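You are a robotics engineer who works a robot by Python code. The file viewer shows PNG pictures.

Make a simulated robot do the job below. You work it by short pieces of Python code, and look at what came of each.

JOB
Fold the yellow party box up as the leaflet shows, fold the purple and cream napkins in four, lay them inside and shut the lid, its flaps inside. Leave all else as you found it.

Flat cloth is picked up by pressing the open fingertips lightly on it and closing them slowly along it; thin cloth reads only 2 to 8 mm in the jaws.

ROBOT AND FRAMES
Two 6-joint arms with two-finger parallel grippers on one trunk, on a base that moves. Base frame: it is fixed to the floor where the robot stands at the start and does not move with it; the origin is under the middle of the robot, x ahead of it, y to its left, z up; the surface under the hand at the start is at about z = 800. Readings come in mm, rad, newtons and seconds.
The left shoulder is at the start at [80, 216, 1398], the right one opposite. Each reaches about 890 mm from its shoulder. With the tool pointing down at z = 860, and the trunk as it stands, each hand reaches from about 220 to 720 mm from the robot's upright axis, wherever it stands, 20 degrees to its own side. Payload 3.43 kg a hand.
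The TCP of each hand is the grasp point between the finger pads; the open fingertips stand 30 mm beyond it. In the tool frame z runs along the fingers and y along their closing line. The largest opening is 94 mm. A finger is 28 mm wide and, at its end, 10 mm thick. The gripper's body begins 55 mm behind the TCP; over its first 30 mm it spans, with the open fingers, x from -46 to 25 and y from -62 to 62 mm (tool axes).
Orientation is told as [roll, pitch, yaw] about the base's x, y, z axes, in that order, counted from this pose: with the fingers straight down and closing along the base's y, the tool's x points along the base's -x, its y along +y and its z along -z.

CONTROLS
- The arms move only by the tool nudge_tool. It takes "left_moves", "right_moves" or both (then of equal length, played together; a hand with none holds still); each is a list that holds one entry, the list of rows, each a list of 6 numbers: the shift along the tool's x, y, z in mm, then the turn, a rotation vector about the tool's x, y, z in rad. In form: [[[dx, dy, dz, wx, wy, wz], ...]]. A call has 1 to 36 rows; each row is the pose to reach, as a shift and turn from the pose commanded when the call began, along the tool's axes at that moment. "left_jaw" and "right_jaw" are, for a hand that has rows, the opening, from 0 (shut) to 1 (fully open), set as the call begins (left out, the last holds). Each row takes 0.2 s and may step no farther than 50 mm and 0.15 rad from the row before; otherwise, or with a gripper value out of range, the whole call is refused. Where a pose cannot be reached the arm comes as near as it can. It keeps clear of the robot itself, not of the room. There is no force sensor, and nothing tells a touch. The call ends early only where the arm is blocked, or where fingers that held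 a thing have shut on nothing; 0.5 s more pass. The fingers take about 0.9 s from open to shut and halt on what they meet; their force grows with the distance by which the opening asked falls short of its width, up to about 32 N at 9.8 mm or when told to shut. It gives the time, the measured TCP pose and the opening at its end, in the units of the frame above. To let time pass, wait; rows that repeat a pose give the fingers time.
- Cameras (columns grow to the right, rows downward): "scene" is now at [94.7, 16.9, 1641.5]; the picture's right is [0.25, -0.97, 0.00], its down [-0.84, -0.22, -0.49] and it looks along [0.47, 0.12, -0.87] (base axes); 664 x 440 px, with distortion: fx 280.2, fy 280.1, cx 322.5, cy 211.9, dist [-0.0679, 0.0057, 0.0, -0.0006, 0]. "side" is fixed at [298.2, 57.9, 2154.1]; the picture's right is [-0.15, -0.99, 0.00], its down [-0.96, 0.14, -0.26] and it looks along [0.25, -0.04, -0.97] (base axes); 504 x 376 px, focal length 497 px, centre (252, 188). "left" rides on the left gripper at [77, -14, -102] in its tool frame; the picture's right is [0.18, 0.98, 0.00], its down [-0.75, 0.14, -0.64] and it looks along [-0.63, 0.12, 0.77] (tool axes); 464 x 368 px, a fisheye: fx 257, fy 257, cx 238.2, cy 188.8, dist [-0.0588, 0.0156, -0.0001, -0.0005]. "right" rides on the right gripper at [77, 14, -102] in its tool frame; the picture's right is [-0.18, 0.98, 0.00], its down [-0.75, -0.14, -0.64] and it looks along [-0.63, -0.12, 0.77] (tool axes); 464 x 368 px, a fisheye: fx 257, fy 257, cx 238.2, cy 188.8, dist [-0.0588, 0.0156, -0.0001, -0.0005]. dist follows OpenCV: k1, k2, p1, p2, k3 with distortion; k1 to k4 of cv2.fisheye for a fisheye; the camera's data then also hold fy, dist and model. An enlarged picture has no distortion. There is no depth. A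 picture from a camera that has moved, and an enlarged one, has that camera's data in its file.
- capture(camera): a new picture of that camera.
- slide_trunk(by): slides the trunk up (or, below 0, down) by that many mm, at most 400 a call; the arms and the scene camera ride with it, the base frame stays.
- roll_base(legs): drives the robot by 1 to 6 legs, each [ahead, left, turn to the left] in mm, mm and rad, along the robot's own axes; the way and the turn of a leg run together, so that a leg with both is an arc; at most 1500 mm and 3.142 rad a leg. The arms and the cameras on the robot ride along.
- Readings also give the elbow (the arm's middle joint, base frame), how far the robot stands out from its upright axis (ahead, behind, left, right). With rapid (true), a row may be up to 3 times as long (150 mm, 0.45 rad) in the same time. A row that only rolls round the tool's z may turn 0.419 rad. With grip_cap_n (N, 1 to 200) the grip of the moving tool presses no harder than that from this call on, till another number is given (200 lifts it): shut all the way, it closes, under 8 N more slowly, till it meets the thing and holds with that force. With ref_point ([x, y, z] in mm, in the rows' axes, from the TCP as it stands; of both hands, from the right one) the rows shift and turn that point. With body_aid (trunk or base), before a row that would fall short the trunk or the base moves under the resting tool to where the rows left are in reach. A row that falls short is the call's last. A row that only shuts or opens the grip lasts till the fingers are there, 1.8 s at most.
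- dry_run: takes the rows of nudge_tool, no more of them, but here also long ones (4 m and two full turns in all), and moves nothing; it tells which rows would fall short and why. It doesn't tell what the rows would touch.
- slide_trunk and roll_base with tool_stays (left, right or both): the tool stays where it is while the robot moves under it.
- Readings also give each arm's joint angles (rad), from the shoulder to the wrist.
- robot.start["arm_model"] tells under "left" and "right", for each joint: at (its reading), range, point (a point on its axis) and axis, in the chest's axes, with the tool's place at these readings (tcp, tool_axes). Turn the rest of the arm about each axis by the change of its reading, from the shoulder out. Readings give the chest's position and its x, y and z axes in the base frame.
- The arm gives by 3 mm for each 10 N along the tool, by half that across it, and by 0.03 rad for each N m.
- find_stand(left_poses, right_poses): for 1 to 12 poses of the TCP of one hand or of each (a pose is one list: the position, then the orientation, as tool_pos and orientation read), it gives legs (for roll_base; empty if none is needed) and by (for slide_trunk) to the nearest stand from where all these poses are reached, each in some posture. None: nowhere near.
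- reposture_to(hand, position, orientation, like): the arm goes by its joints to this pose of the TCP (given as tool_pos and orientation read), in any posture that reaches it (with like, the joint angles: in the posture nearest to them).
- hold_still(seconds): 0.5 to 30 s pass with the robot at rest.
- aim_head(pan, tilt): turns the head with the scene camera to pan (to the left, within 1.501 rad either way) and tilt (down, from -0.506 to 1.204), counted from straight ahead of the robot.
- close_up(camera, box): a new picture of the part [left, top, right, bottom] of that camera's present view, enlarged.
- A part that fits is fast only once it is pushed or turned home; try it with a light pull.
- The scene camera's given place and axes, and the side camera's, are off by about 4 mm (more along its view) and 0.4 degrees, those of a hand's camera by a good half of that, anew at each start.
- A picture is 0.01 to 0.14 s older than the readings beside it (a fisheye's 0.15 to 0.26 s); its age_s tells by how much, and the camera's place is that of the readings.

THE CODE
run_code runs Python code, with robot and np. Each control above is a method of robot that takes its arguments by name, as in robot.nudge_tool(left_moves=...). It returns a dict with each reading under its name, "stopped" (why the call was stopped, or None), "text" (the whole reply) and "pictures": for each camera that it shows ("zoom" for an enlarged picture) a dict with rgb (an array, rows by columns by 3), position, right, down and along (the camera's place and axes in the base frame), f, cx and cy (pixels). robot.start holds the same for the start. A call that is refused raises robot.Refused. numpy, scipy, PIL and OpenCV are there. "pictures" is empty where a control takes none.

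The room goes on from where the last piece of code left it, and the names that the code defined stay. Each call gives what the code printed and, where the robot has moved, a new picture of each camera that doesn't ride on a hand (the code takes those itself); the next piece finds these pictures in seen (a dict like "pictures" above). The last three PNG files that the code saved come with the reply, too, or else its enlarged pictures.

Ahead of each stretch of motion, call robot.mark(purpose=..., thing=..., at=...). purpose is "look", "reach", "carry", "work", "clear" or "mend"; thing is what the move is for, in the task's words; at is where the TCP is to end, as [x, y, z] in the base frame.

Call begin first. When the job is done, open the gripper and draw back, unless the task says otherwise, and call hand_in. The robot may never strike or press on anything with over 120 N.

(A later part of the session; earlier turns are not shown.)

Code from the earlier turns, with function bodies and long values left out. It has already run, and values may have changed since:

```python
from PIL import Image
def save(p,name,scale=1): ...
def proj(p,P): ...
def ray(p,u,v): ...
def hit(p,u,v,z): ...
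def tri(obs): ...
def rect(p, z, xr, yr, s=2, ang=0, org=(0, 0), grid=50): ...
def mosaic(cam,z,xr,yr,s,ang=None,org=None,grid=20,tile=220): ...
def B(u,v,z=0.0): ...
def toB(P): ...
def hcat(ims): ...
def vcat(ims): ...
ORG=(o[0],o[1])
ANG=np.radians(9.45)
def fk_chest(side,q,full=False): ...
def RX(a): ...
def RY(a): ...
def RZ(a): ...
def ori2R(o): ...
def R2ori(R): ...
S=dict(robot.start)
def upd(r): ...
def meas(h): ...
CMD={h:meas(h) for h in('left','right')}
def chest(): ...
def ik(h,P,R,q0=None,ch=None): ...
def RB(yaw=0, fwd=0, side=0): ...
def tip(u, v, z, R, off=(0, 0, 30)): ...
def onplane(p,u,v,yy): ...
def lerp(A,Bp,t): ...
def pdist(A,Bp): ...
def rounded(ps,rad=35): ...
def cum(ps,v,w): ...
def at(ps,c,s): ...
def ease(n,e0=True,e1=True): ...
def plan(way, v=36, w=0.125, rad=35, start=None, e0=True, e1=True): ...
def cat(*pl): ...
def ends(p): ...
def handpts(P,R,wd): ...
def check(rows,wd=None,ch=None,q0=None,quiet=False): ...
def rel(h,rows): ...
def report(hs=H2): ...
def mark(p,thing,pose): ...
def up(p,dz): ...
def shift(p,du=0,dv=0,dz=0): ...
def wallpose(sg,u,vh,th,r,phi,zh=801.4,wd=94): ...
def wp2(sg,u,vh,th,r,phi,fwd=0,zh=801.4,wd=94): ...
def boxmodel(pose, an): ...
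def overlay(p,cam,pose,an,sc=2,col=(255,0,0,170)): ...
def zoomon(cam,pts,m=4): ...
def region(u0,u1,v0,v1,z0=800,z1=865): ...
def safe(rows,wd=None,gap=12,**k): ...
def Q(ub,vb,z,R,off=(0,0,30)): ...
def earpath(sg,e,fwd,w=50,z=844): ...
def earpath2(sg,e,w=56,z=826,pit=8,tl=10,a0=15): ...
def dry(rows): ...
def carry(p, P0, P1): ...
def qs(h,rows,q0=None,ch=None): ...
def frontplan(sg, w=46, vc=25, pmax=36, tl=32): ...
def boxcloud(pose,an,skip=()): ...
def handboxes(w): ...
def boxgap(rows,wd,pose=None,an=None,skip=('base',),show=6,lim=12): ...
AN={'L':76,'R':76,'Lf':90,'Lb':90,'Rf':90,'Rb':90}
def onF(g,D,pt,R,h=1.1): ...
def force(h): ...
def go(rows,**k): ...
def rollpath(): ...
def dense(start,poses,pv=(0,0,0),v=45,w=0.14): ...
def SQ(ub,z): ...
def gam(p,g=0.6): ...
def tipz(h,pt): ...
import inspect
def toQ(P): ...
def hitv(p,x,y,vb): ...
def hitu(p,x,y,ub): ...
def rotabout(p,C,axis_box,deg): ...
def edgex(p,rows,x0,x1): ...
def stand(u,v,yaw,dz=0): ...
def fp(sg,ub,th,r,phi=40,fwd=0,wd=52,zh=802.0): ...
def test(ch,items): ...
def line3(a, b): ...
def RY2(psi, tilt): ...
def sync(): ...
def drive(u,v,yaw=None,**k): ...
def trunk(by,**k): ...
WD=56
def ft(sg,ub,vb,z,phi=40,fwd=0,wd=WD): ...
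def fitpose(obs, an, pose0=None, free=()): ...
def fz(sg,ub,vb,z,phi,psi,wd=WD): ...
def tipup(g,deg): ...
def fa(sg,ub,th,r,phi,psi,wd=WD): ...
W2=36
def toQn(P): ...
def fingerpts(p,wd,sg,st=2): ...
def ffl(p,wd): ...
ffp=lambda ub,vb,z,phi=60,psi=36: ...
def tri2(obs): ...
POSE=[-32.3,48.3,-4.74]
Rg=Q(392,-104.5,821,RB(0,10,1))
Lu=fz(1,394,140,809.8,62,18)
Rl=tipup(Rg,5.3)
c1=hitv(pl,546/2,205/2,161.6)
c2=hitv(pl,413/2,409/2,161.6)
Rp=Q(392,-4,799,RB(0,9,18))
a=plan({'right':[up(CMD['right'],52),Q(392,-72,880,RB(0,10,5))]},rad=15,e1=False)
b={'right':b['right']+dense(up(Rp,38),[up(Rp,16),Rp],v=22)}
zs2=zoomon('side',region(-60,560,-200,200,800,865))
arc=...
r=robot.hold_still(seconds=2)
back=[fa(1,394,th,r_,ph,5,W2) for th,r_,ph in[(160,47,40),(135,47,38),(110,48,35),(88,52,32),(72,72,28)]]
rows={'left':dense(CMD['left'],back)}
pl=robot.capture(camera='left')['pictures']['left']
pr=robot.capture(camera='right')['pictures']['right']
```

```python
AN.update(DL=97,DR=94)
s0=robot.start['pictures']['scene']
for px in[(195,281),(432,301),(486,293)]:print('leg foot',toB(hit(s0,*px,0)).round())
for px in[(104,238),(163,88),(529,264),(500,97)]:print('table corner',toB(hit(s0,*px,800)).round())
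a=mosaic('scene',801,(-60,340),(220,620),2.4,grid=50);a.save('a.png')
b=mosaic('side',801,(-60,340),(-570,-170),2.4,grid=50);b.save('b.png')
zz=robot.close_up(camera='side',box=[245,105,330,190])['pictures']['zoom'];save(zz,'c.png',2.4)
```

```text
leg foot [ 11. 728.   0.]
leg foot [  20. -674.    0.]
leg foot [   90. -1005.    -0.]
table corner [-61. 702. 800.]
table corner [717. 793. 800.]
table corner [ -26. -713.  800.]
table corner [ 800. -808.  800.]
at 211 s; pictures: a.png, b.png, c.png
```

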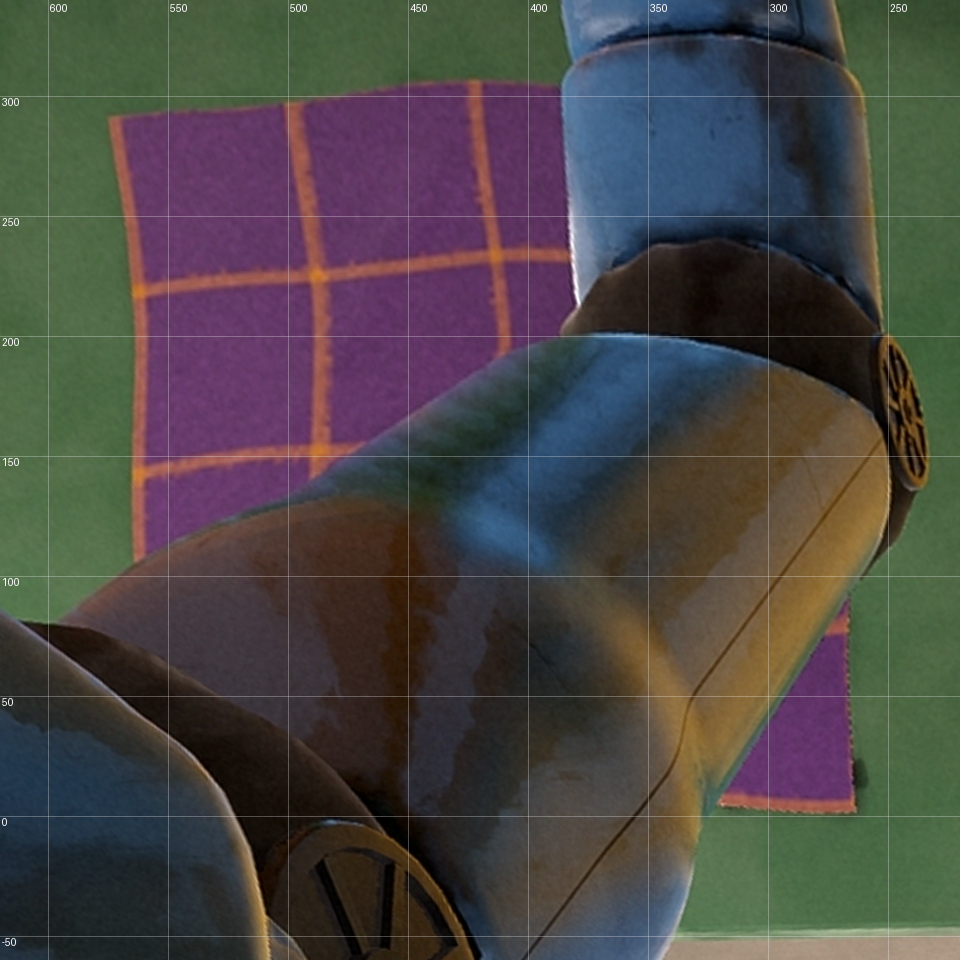

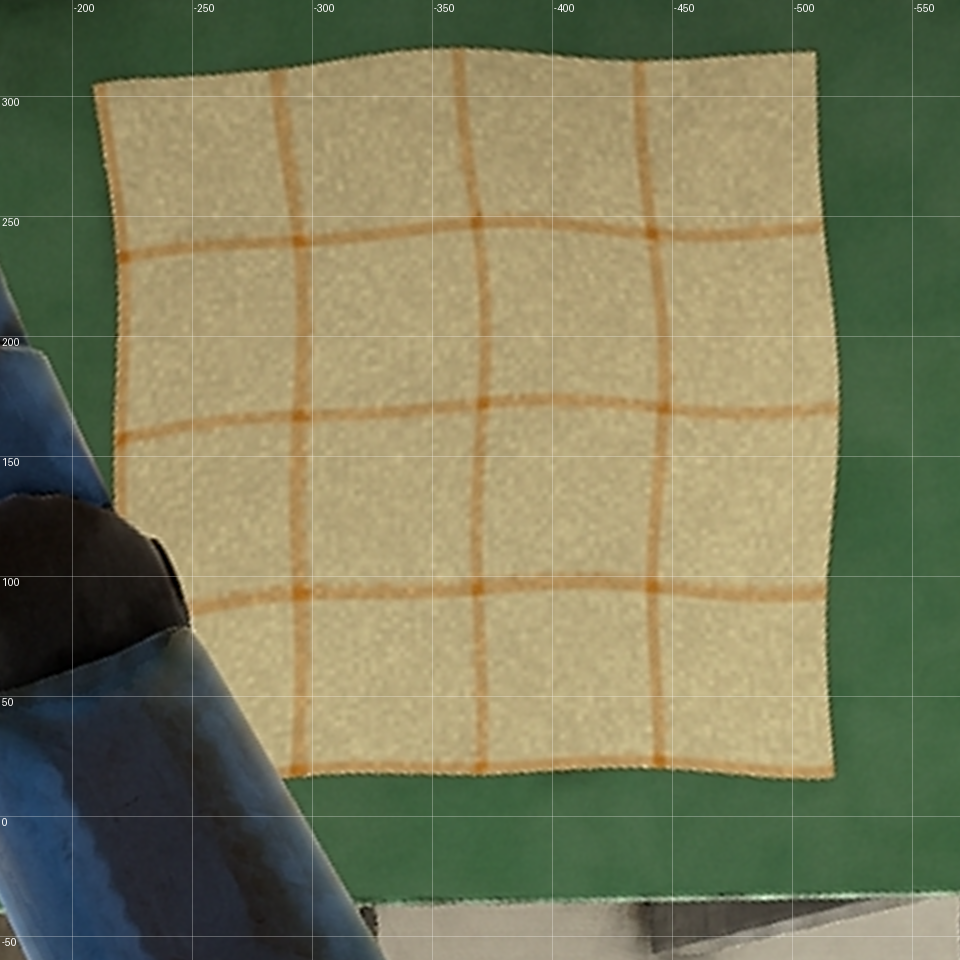

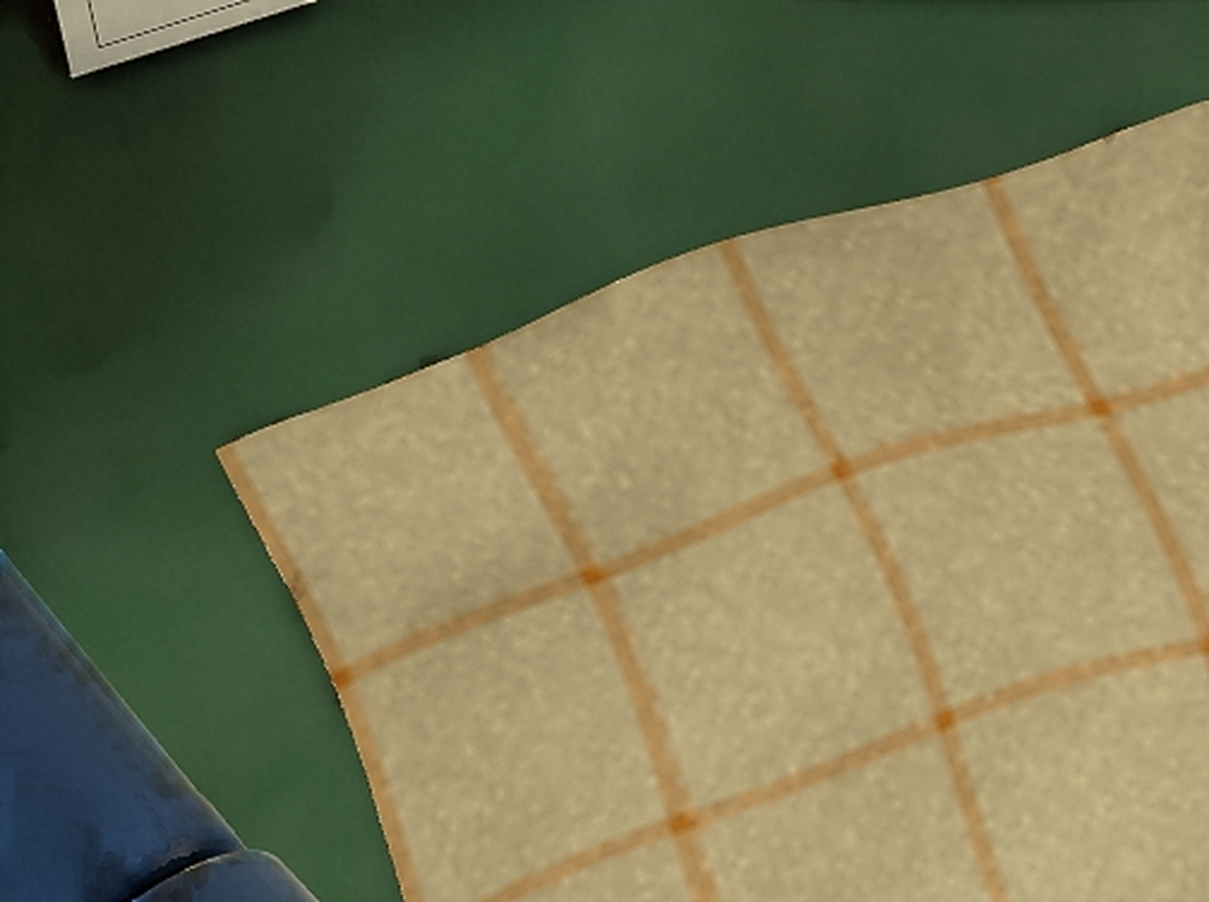

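```python
def pairtest(ch,name,pL,pR,w=40,q0=None):
    import io,contextlib
    print(name,end=': ')
    return check({'left':[pL],'right':[pR]},{'left':w,'right':w},ch=ch,q0=q0 or {'left':[0,.2,0,1.6,0,-1.8,-1.5],'right':[0,.2,0,1.6,0,-1.8,-1.5]})
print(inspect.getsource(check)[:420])
for u,v,yaw in[(-275,200,15),(-275,250,15)]:
    ch=stand(u,v,yaw,-45);print('--',u,v,yaw)
    pairtest(ch,'pick',tip(141,535,800,RB(-90)),tip(153,287,800,RB(90)))
    pairtest(ch,'top',tip(150,535,960,RB(-90,28)),tip(162,287,960,RB(90,28)))
    pairtest(ch,'lay',tip(295,535,805,RB(-90,0)),tip(300,287,805,RB(90,0)))
    q0={'left':[0,.2,0,1.6,0,-1.8,0],'right':[0,.2,0,1.6,0,-1.8,-2.5]}
    pairtest(ch,'pick2',tip(167,410,800,RB(0,4)),tip(277,410,800,RB(180,-4)),q0=q0)
    pairtest(ch,'top2',tip(167,410,960,RB(0,22,15)),tip(277,410,960,RB(180,8,30)),q0=q0)
```

```text
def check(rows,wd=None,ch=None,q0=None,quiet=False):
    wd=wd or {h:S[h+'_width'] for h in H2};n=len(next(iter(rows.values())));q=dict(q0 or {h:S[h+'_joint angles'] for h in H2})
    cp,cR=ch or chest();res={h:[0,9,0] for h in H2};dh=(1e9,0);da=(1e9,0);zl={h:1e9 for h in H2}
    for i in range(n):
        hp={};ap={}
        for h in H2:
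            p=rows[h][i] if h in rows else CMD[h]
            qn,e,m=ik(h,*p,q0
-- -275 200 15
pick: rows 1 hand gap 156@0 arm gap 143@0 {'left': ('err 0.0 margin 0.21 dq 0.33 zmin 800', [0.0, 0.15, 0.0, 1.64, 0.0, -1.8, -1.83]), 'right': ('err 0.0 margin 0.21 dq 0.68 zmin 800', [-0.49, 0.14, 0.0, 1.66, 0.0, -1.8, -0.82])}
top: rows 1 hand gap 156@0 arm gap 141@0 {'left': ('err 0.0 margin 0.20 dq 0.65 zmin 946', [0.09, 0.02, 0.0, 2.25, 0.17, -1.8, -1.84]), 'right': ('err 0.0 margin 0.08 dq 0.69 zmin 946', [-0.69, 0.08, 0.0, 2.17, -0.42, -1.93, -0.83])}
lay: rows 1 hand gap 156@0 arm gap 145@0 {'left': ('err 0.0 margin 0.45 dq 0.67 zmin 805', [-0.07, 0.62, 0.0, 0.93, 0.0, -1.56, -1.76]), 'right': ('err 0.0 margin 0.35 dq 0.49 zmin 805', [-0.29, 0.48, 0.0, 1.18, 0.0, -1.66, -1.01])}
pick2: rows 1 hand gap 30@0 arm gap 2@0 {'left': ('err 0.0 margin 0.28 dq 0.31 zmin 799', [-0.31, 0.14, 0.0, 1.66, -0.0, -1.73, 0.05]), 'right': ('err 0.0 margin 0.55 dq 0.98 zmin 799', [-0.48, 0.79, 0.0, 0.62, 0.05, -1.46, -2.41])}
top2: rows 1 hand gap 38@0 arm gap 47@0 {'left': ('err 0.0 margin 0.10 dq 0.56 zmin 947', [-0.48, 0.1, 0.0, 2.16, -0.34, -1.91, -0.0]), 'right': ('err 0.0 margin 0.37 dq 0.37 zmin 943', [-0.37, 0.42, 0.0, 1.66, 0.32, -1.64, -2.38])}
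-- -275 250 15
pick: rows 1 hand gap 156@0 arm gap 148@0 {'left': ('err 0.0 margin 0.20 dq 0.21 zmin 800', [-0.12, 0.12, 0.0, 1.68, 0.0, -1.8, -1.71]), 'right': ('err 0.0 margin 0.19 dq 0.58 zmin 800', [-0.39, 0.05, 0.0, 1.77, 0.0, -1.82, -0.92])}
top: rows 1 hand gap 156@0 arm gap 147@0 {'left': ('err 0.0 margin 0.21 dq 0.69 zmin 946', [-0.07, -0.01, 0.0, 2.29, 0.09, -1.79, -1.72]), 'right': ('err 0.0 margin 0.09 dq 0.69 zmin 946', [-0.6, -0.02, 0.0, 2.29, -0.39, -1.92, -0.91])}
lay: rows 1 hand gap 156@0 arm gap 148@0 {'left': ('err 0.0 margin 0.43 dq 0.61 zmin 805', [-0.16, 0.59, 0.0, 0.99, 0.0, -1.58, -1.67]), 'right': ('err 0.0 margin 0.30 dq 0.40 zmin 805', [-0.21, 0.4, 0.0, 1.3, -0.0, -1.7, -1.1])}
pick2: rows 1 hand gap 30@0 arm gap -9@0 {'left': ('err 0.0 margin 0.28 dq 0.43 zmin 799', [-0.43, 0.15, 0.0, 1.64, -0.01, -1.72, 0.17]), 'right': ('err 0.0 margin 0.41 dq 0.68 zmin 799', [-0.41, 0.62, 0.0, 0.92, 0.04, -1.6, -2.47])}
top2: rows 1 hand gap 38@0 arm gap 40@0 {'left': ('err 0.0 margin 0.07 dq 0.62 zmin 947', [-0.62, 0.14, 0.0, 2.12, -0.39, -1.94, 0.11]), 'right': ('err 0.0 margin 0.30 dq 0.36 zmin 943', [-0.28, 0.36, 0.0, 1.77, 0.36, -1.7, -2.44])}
at 211 s; pictures: none, as the robot has not moved
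```

```python
def predrive(p,u,v,yaw):
    # the pose that the drive to the stand (u,v,yaw) turns into p
    x,y,hd=S['robot x, y, heading'];Rr=RZ(np.degrees(hd-ANG)-yaw);return (Rr@(p[0]-B(u,v,0))+np.array([x,y,0]),Rr@p[1])
SP=(-278,200,18)
Lt=predrive(tip(125,535,890,RB(-90,14)),*SP);Rt=predrive(tip(137,287,890,RB(90,16)),*SP)
rows=plan({'left':[shift(lerp(CMD['left'],Lt,.2),0,12,22),Lt],'right':[shift(CMD['right'],-15,0,85),Rt]},rad=30)
safe(rows,{'left':40,'right':40});boxgap(rows,{'left':40,'right':40});assert dry(rows)
mark('reach','purple napkin',tip(141,535,800,RB(-90)))
if go({h:rows[h][:2] for h in rows},quiet=True) and go({h:rows[h][2:] for h in rows},lj=42,rj=42):
    drive(*SP);report()
pl=robot.capture(camera='left')['pictures']['left'];pr=robot.capture(camera='right')['pictures']['right']
hcat([Image.fromarray(pl['rgb']),Image.fromarray(pr['rgb'])]).resize((1392,552)).save('b.png')
mosaic('scene',801,(-60,340),(220,620),2.4,grid=50).save('a.png')
```

```text
rows 19 hand gap 54@6 arm gap 130@0 {'left': ('err 0.0 margin 0.02 dq 0.11 zmin 868', [-0.01, 0.07, 0.0, 2.01, 0.07, -1.85, -1.84]), 'right': ('err 0.0 margin 0.10 dq 0.14 zmin 800', [-0.59, 0.03, 0.0, 2.06, -0.23, -1.9, -0.76])}
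 boxgap left []
 boxgap right ['0:0 tip/D']
dry: every row is in reach
t 216.7
  left TCP(box) [242.7  93.5 919.9] off cmd [-0.7 -0.3  0.8] rot [-0.002 -0.001  0.001] w 42.6
  right TCP(box) [ 137.  -132.   919.6] off cmd [-1.5 -0.7  0.8] rot [ 0.004 -0.    -0.001] w 42.4
stopped None t 219.2 axis [-280.   201.7    0. ] heading 17.82
  left TCP(box) [119.2 533.4 919.8] off cmd [0. 0. 0.] rot [0. 0. 0.] w 42.6
  right TCP(box) [129.8 284.9 920. ] off cmd [0. 0. 0.] rot [0. 0. 0.] w 42.4
at 219 s; pictures: scene, side, b.png, a.png
```

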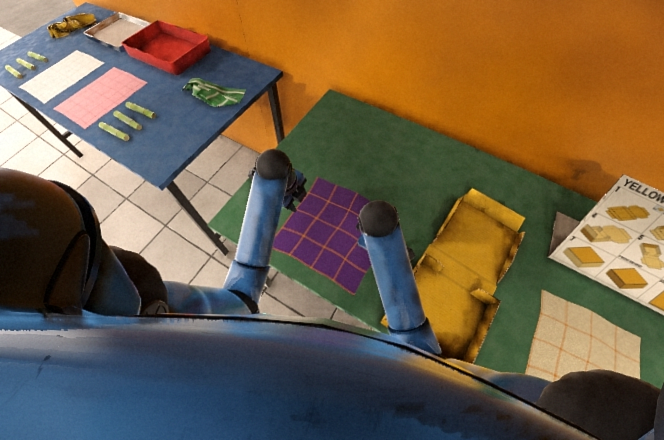

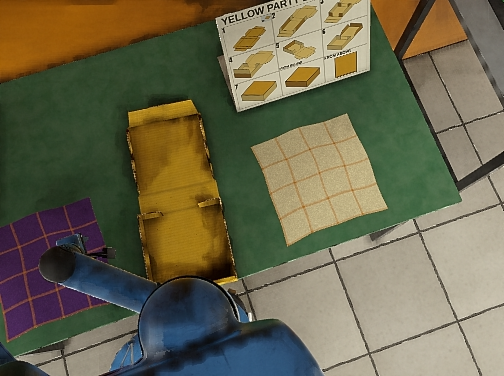

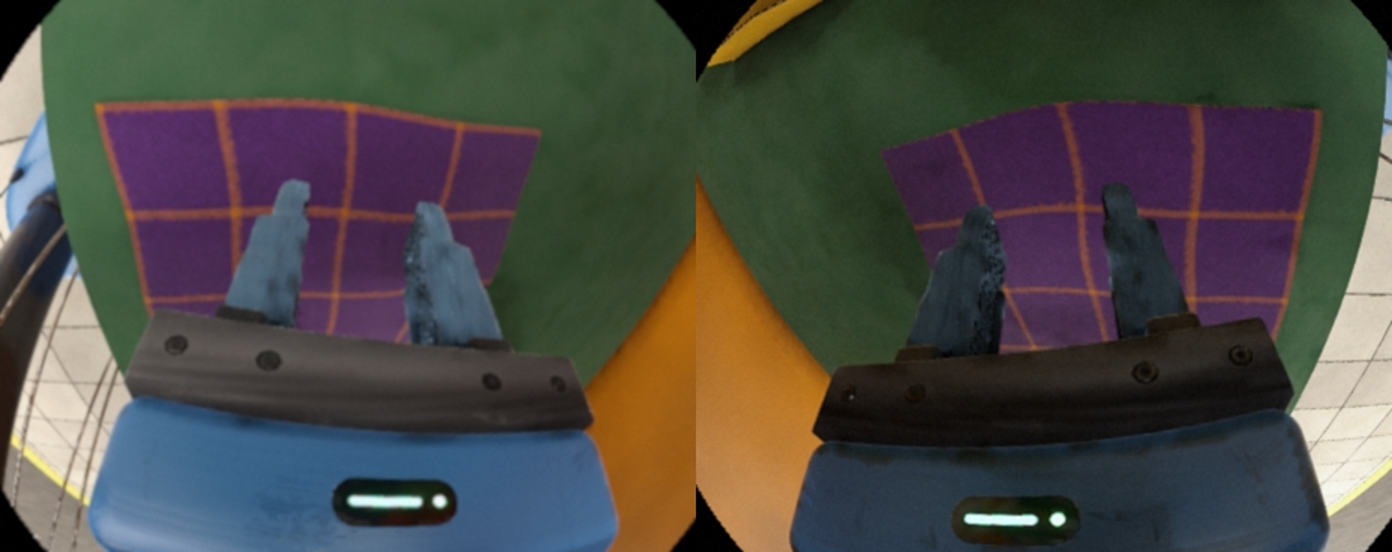

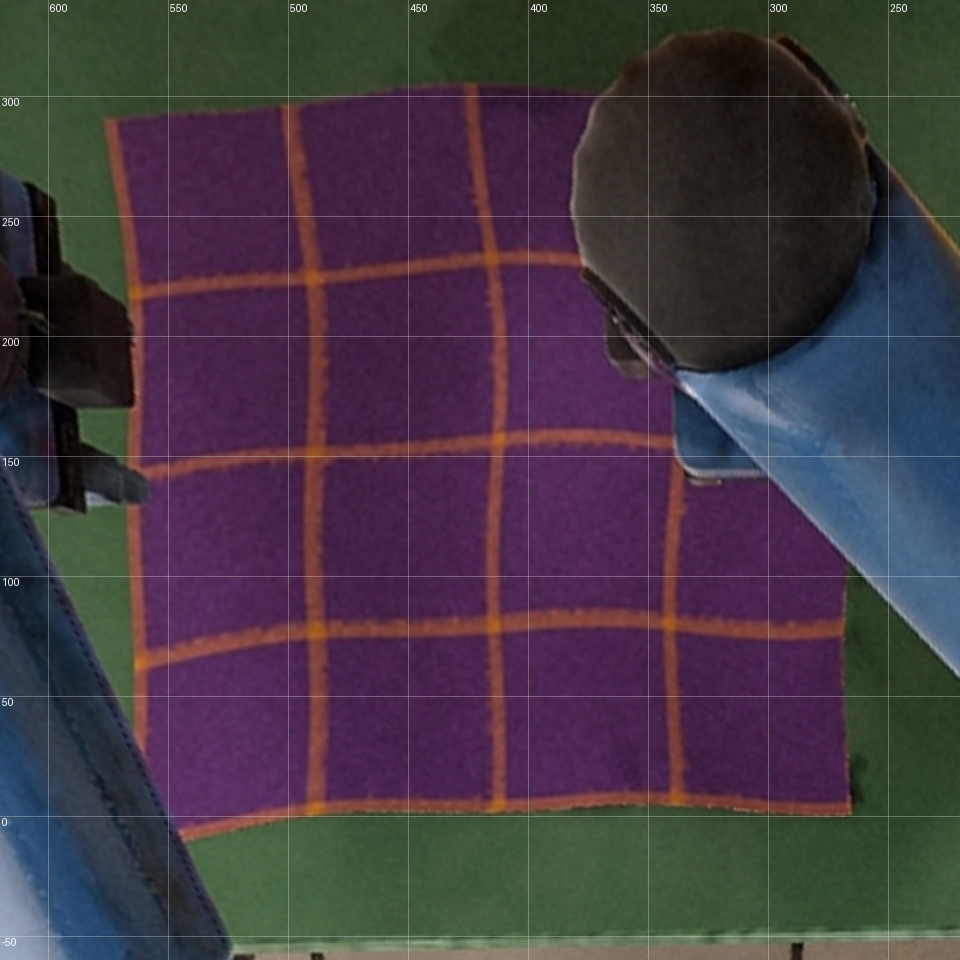

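```python
a=rect(pl,801.5,(-40,320),(440,600),2.6,ANG,ORG,20);b=rect(pr,801.5,(-40,320),(230,390),2.6,ANG,ORG,20)
hcat([a,b]).save('a.png')
```

```text
at 219 s; pictures: a.png
```

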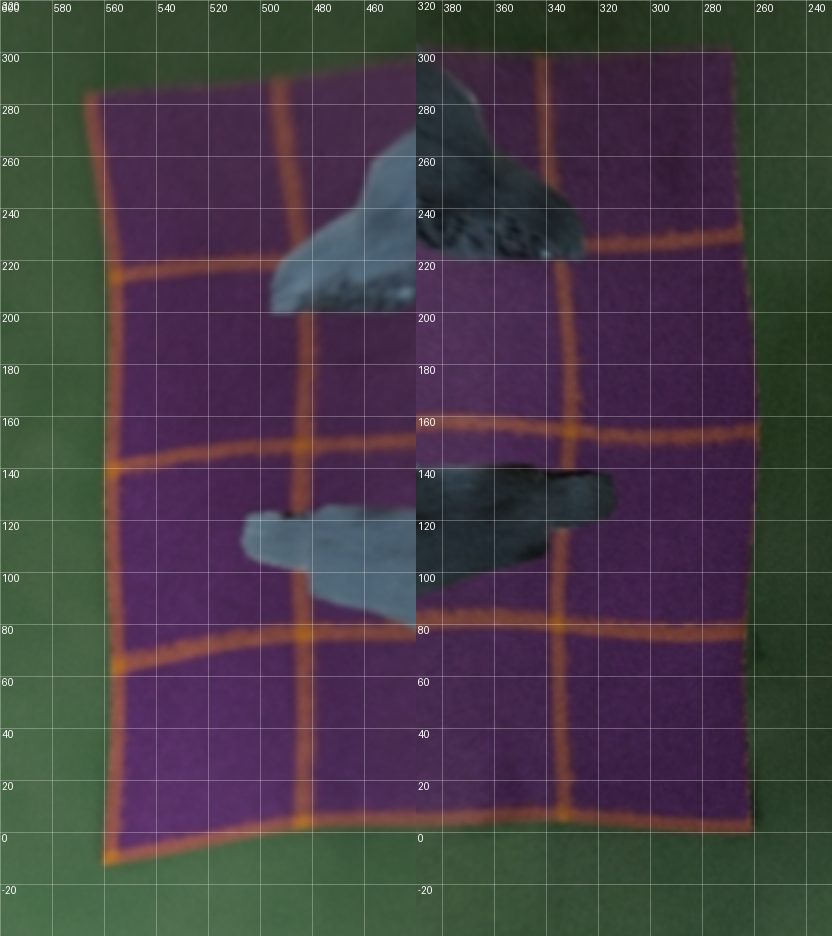

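```python
gL=tip(140.5,535,799.3,RB(-92));gR=tip(150.5,284,799.3,RB(90))
rows=plan({'left':[up(gL,30),gL],'right':[up(gR,30),gR]},v=26,rad=15)
safe(rows,{'left':42,'right':42});boxgap(rows,{'left':42,'right':42})
mark('reach','purple napkin, its middle line',gL)
go(rows);force('left');force('right')
pl0=robot.capture(camera='left')['pictures']['left']
go({'left':[gL],'right':[gR]},lj=0,rj=0,cap=7);force('left');force('right')
pl=robot.capture(camera='left')['pictures']['left'];pr=robot.capture(camera='right')['pictures']['right']
hcat([Image.fromarray(gam(p)['rgb']) for p in(pl0,pl,pr)]).save('b.png')
zl=robot.close_up(camera='left',box=[170,60,310,200])['pictures']['zoom'];zr=robot.close_up(camera='right',box=[170,60,310,200])['pictures']['zoom']
hcat([Image.fromarray(gam(p)['rgb']) for p in(zl,zr)]).save('a.png')
```

```text
rows 6 hand gap 157@5 arm gap 143@0 {'left': ('err 0.0 margin 0.14 dq 0.13 zmin 799', [-0.06, 0.19, 0.0, 1.59, -0.0, -1.78, -1.85]), 'right': ('err 0.0 margin 0.10 dq 0.11 zmin 799', [-0.43, 0.1, 0.0, 1.7, 0.0, -1.81, -0.83])}
 boxgap left []
 boxgap right []
t 221.5
  left TCP(box) [141.1 534.1 831.3] off cmd [ 0.6 -0.9  2. ] rot [ 0.007 -0.001  0.001] w 41.4
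  right TCP(box) [150.8 283.6 831.4] off cmd [ 0.3 -0.4  2.1] rot [ 0.    -0.002 -0.001] w 42.4
  left force on tool (box axes) [ 5. -6.  7.] torque [ 0.24 -0.06  0.03]
  right force on tool (box axes) [ 2. -2.  7.] torque [ 0.01 -0.07 -0.02]
t 225.1
  left TCP(box) [140.9 534.2 831.3] off cmd [ 0.4 -0.8  2. ] rot [0.004 0.001 0.001] w 2.3
  right TCP(box) [150.4 283.9 831.4] off cmd [-0.1 -0.1  2.1] rot [-0.002 -0.002 -0.001] w 2.3
  left force on tool (box axes) [ 3. -5.  7.] torque [0.13 0.01 0.03]
  right force on tool (box axes) [-1. -1.  7.] torque [-0.06 -0.07 -0.02]
at 225 s; pictures: scene, side, b.png, a.png
```

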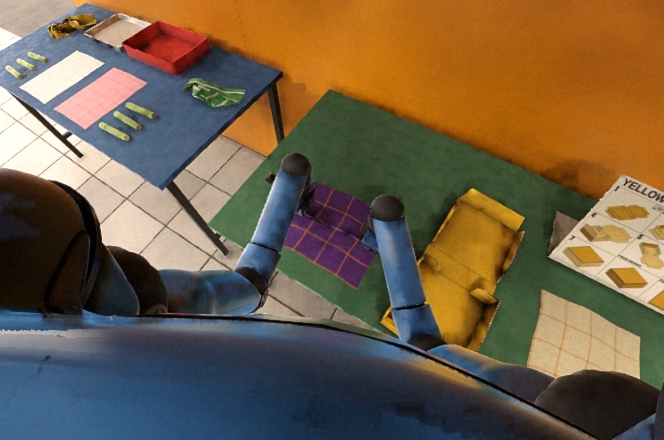

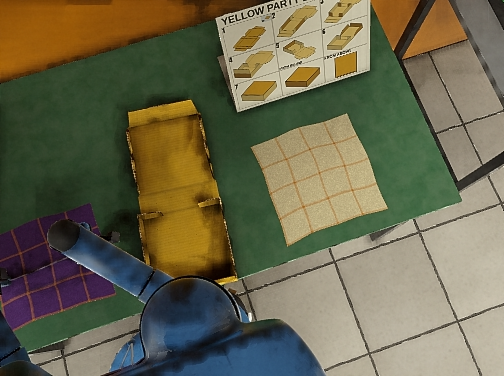

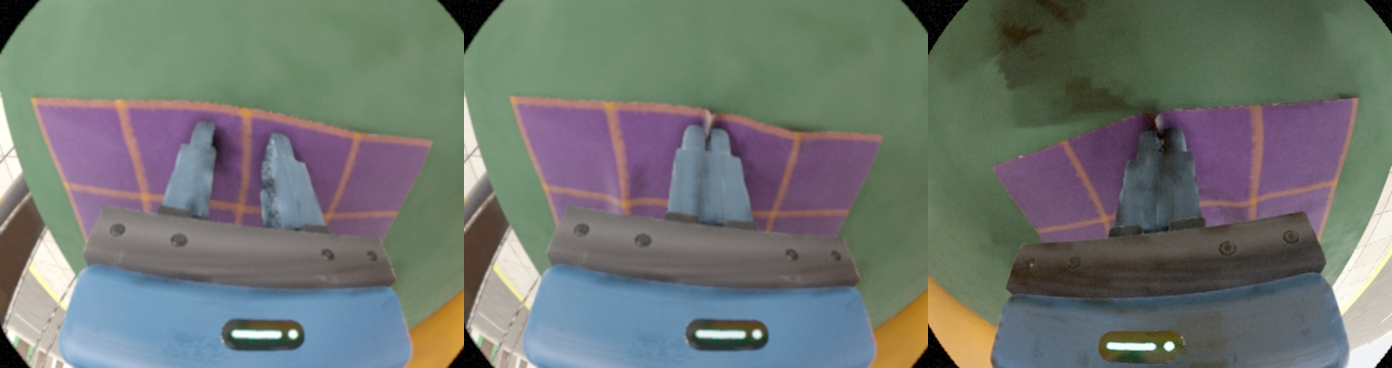

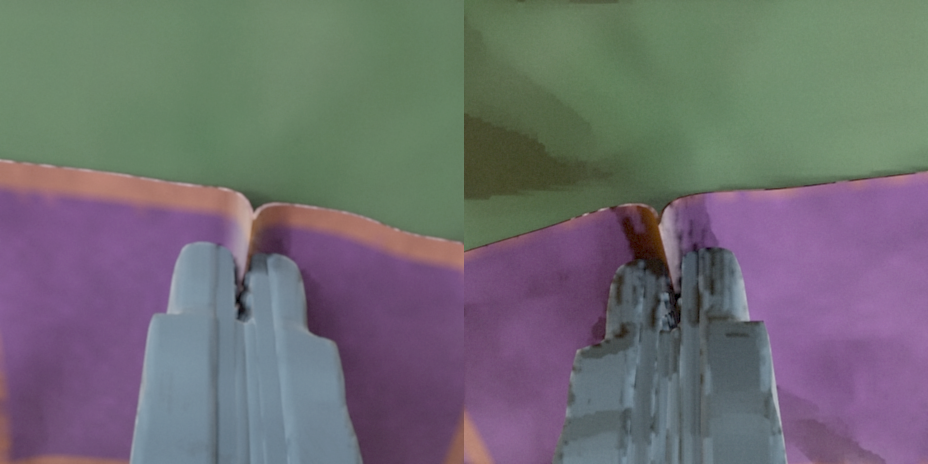

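```python
tL=tip(150,536,955,RB(-91,28));tR=tip(157,283,955,RB(90,28))
rows=plan({'left':[tip(141,535,850,RB(-92,5)),tL],'right':[tip(151,284,850,RB(90,5)),tR]},v=26)
safe(rows,{'left':3,'right':3});assert dry(rows)
mark('work','purple napkin, first fold',tL)
go(rows)
pl=robot.capture(camera='left')['pictures']['left'];pr=robot.capture(camera='right')['pictures']['right']
hcat([Image.fromarray(gam(p)['rgb']) for p in(pl,pr)]).resize((1392,552)).save('b.png')
save(gam(zoomon('scene',region(0,300,240,580,800,960))),'a.png',1.5);save(gam(zoomon('side',region(0,300,240,580,800,960))),'c.png',1.8)
```

```text
rows 8 hand gap 157@0 arm gap 145@7 {'left': ('err 0.0 margin 0.16 dq 0.11 zmin 811', [0.02, 0.05, 0.0, 2.19, 0.16, -1.78, -1.85]), 'right': ('err 0.0 margin 0.09 dq 0.09 zmin 811', [-0.65, 0.04, 0.0, 2.21, -0.42, -1.92, -0.82])}
dry: every row is in reach
t 227.3
  left TCP(box) [135.9 535.  981.9] off cmd [-0.  -1.   0.4] rot [ 0.002 -0.001 -0.001] w 2.3
  right TCP(box) [142.8 282.7 981.6] off cmd [-0.1 -0.3  0.1] rot [-0.001  0.006  0.001] w 2.3
at 228 s; pictures: scene, side, b.png, a.png, c.png
```

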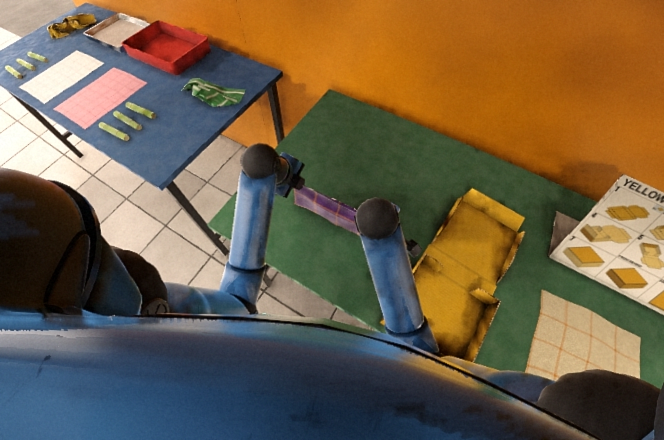

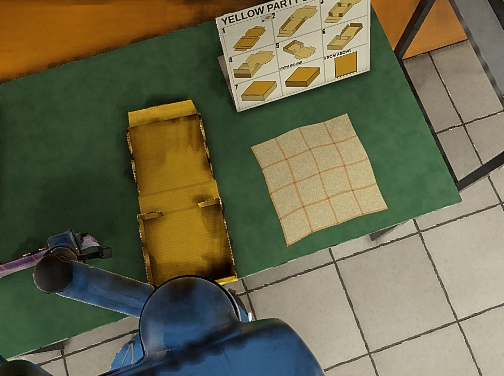

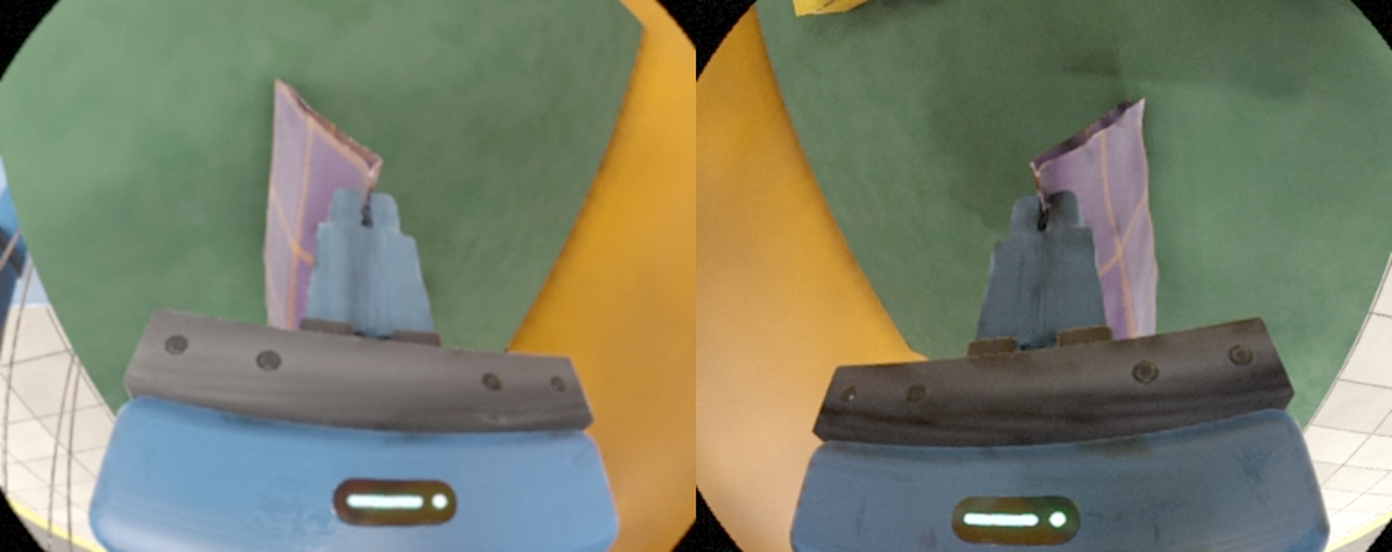

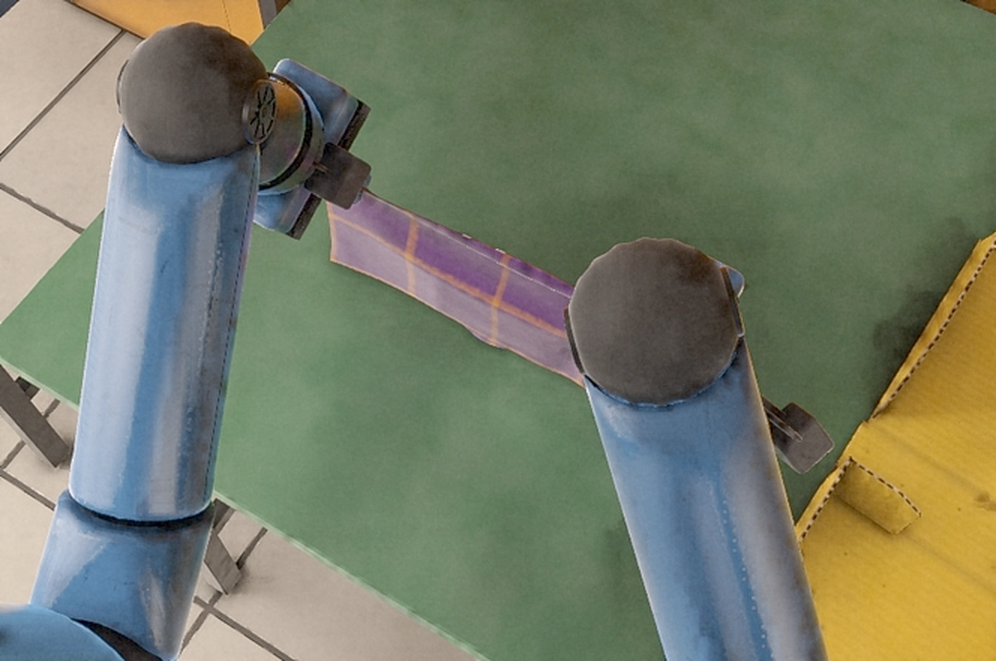

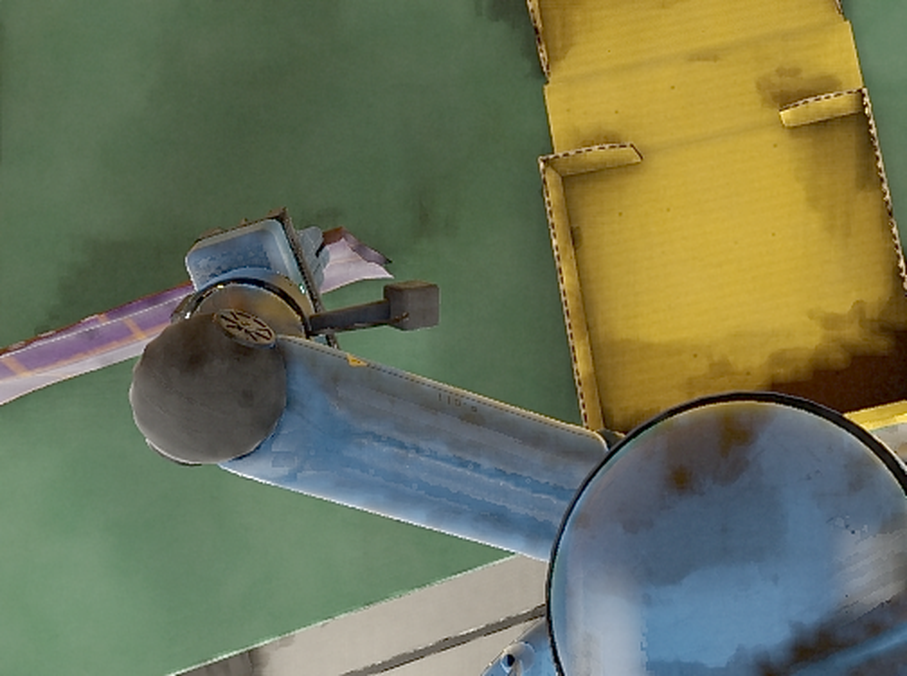

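```python
def pr2(u,z,fw,dL=-3,dR=3):return tip(u+dL,536,z,RB(-91,fw)),tip(u+dR,283,z,RB(90,fw))
way=[pr2(166,926,21),pr2(212,882,10),pr2(258,836,-6),pr2(287,812,-17)]
rows=plan({'left':[w[0] for w in way],'right':[w[1] for w in way]},v=22,w=.1)
safe(rows,{'left':3,'right':3});assert dry(rows)
mark('work','purple napkin, first fold',way[-1][0])
go(rows)
pl=robot.capture(camera='left')['pictures']['left'];pr=robot.capture(camera='right')['pictures']['right']
hcat([Image.fromarray(gam(p)['rgb']) for p in(pl,pr)]).resize((1392,552)).save('b.png')
mosaic('scene',802,(60,360),(220,620),2.4,grid=50).save('a.png')
```

```text
rows 12 hand gap 160@11 arm gap 146@0 {'left': ('err 15.6 margin 0.18 dq 0.38 zmin 809', [-0.14, 1.0, 0.0, 0.22, -0.05, -1.46, -1.75]), 'right': ('err 0.0 margin 0.09 dq 0.18 zmin 809', [-0.18, 0.64, 0.0, 0.9, 0.14, -1.8, -1.07])}
Traceback (most recent call last):
  File "code141", line 4, in <module>
    safe(rows,{'left':3,'right':3});assert dry(rows)
    ~~~~^^^^^^^^^^^^^^^^^^^^^^^^^^^
  File "code24", line 10, in safe
    assert all(float(x)<1.5 for x in re.findall(r'err ([\d.]+)',s)),'reach'
           ~~~^^^^^^^^^^^^^^^^^^^^^^^^^^^^^^^^^^^^^^^^^^^^^^^^^^^^^
AssertionError: reach
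at 228 s; pictures: none, as the robot has not moved
```

```python
way=[pr2(126,940,24,0,0),pr2(138,920,20,0,0),pr2(180,880,10,0,0),pr2(226,835,-5,0,0),pr2(254,812,-15,0,0)]
rows=plan({'left':[w[0] for w in way],'right':[w[1] for w in way]},v=20,w=.1,rad=15)
safe(rows,{'left':3,'right':3});assert dry(rows)
mark('work','purple napkin, first fold',way[-1][0])
go(rows)
pl=robot.capture(camera='left')['pictures']['left'];pr=robot.capture(camera='right')['pictures']['right']
hcat([Image.fromarray(gam(p)['rgb']) for p in(pl,pr)]).resize((1392,552)).save('b.png')
mosaic('scene',802,(60,360),(220,620),2.4,grid=50).save('a.png')
```

```text
rows 13 hand gap 160@10 arm gap 143@1 {'left': ('err 0.0 margin 0.16 dq 0.22 zmin 809', [-0.13, 0.81, 0.0, 0.6, -0.05, -1.66, -1.77]), 'right': ('err 0.0 margin 0.05 dq 0.14 zmin 809', [-0.22, 0.49, 0.0, 1.15, 0.14, -1.87, -1.02])}
dry: every row is in reach
t 231.2
  left TCP(box) [262.  534.8 840.8] off cmd [ 0.2 -1.2 -0.2] rot [-0.002 -0.     0.004] w 2.3
  right TCP(box) [261.8 282.2 840.9] off cmd [ 0.  -0.8 -0.1] rot [ 0.    -0.002  0.002] w 2.3
at 231 s; pictures: scene, side, b.png, a.png
```

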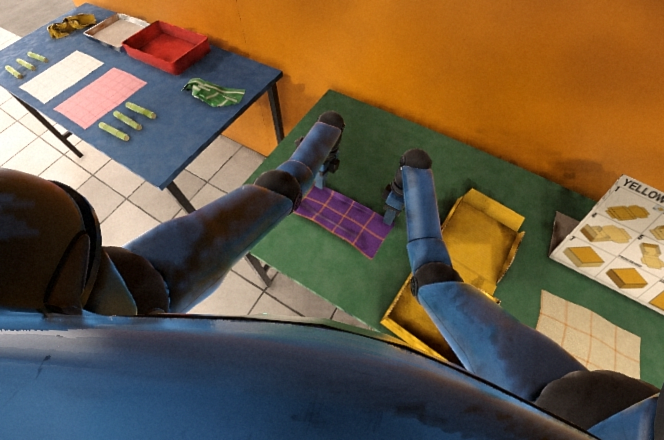

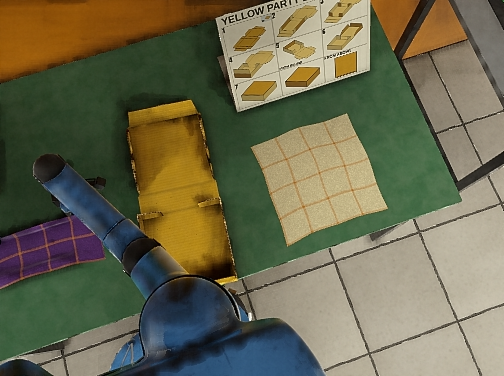

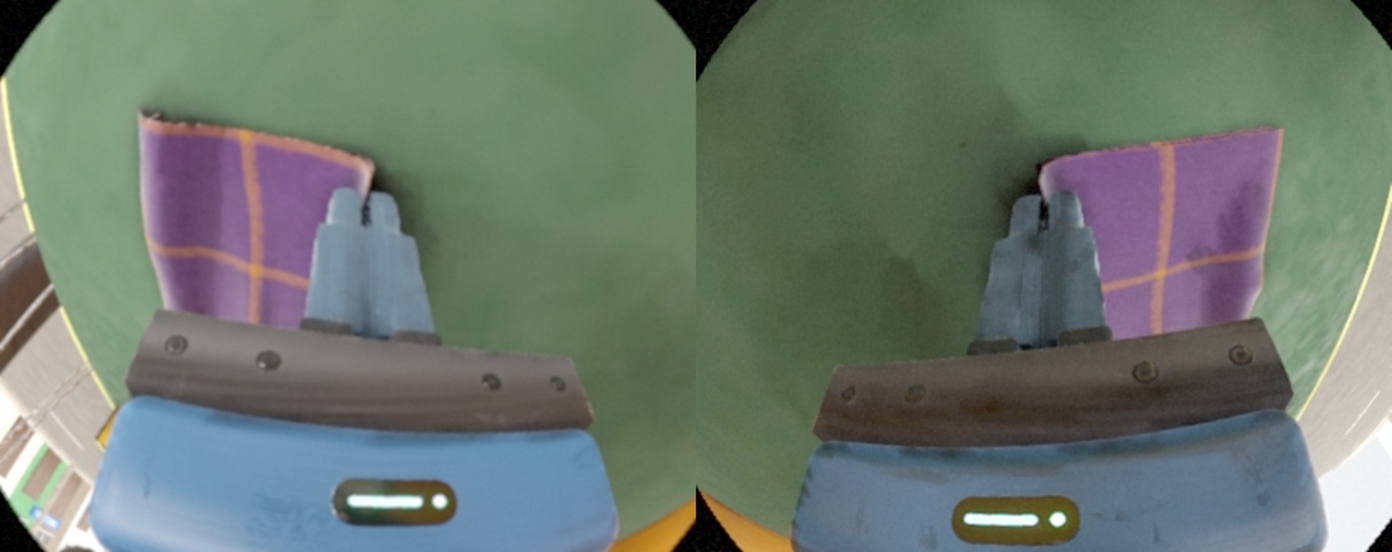

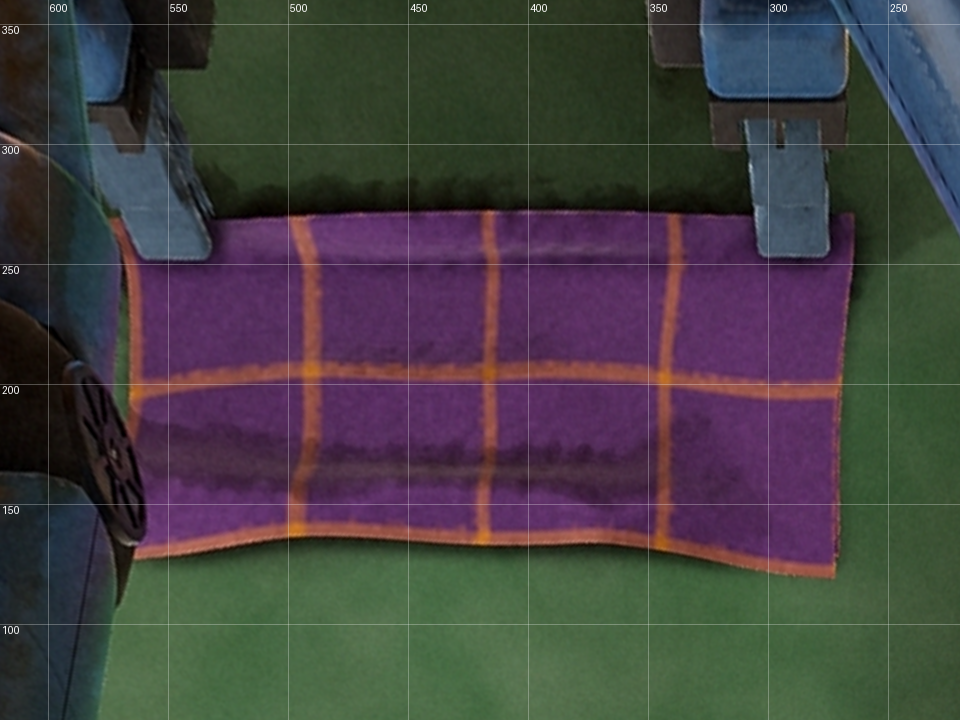

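```python
zl=robot.close_up(camera='left',box=[80,55,190,135])['pictures']['zoom'];zr=robot.close_up(camera='right',box=[290,65,400,145])['pictures']['zoom']
save(gam(zl),'a.png',2);save(gam(zr),'b.png',2)
save(gam(zoomon('side',region(100,200,250,570,800,820))),'c.png',2.2)
```

```text
at 231 s; pictures: a.png, b.png, c.png
```

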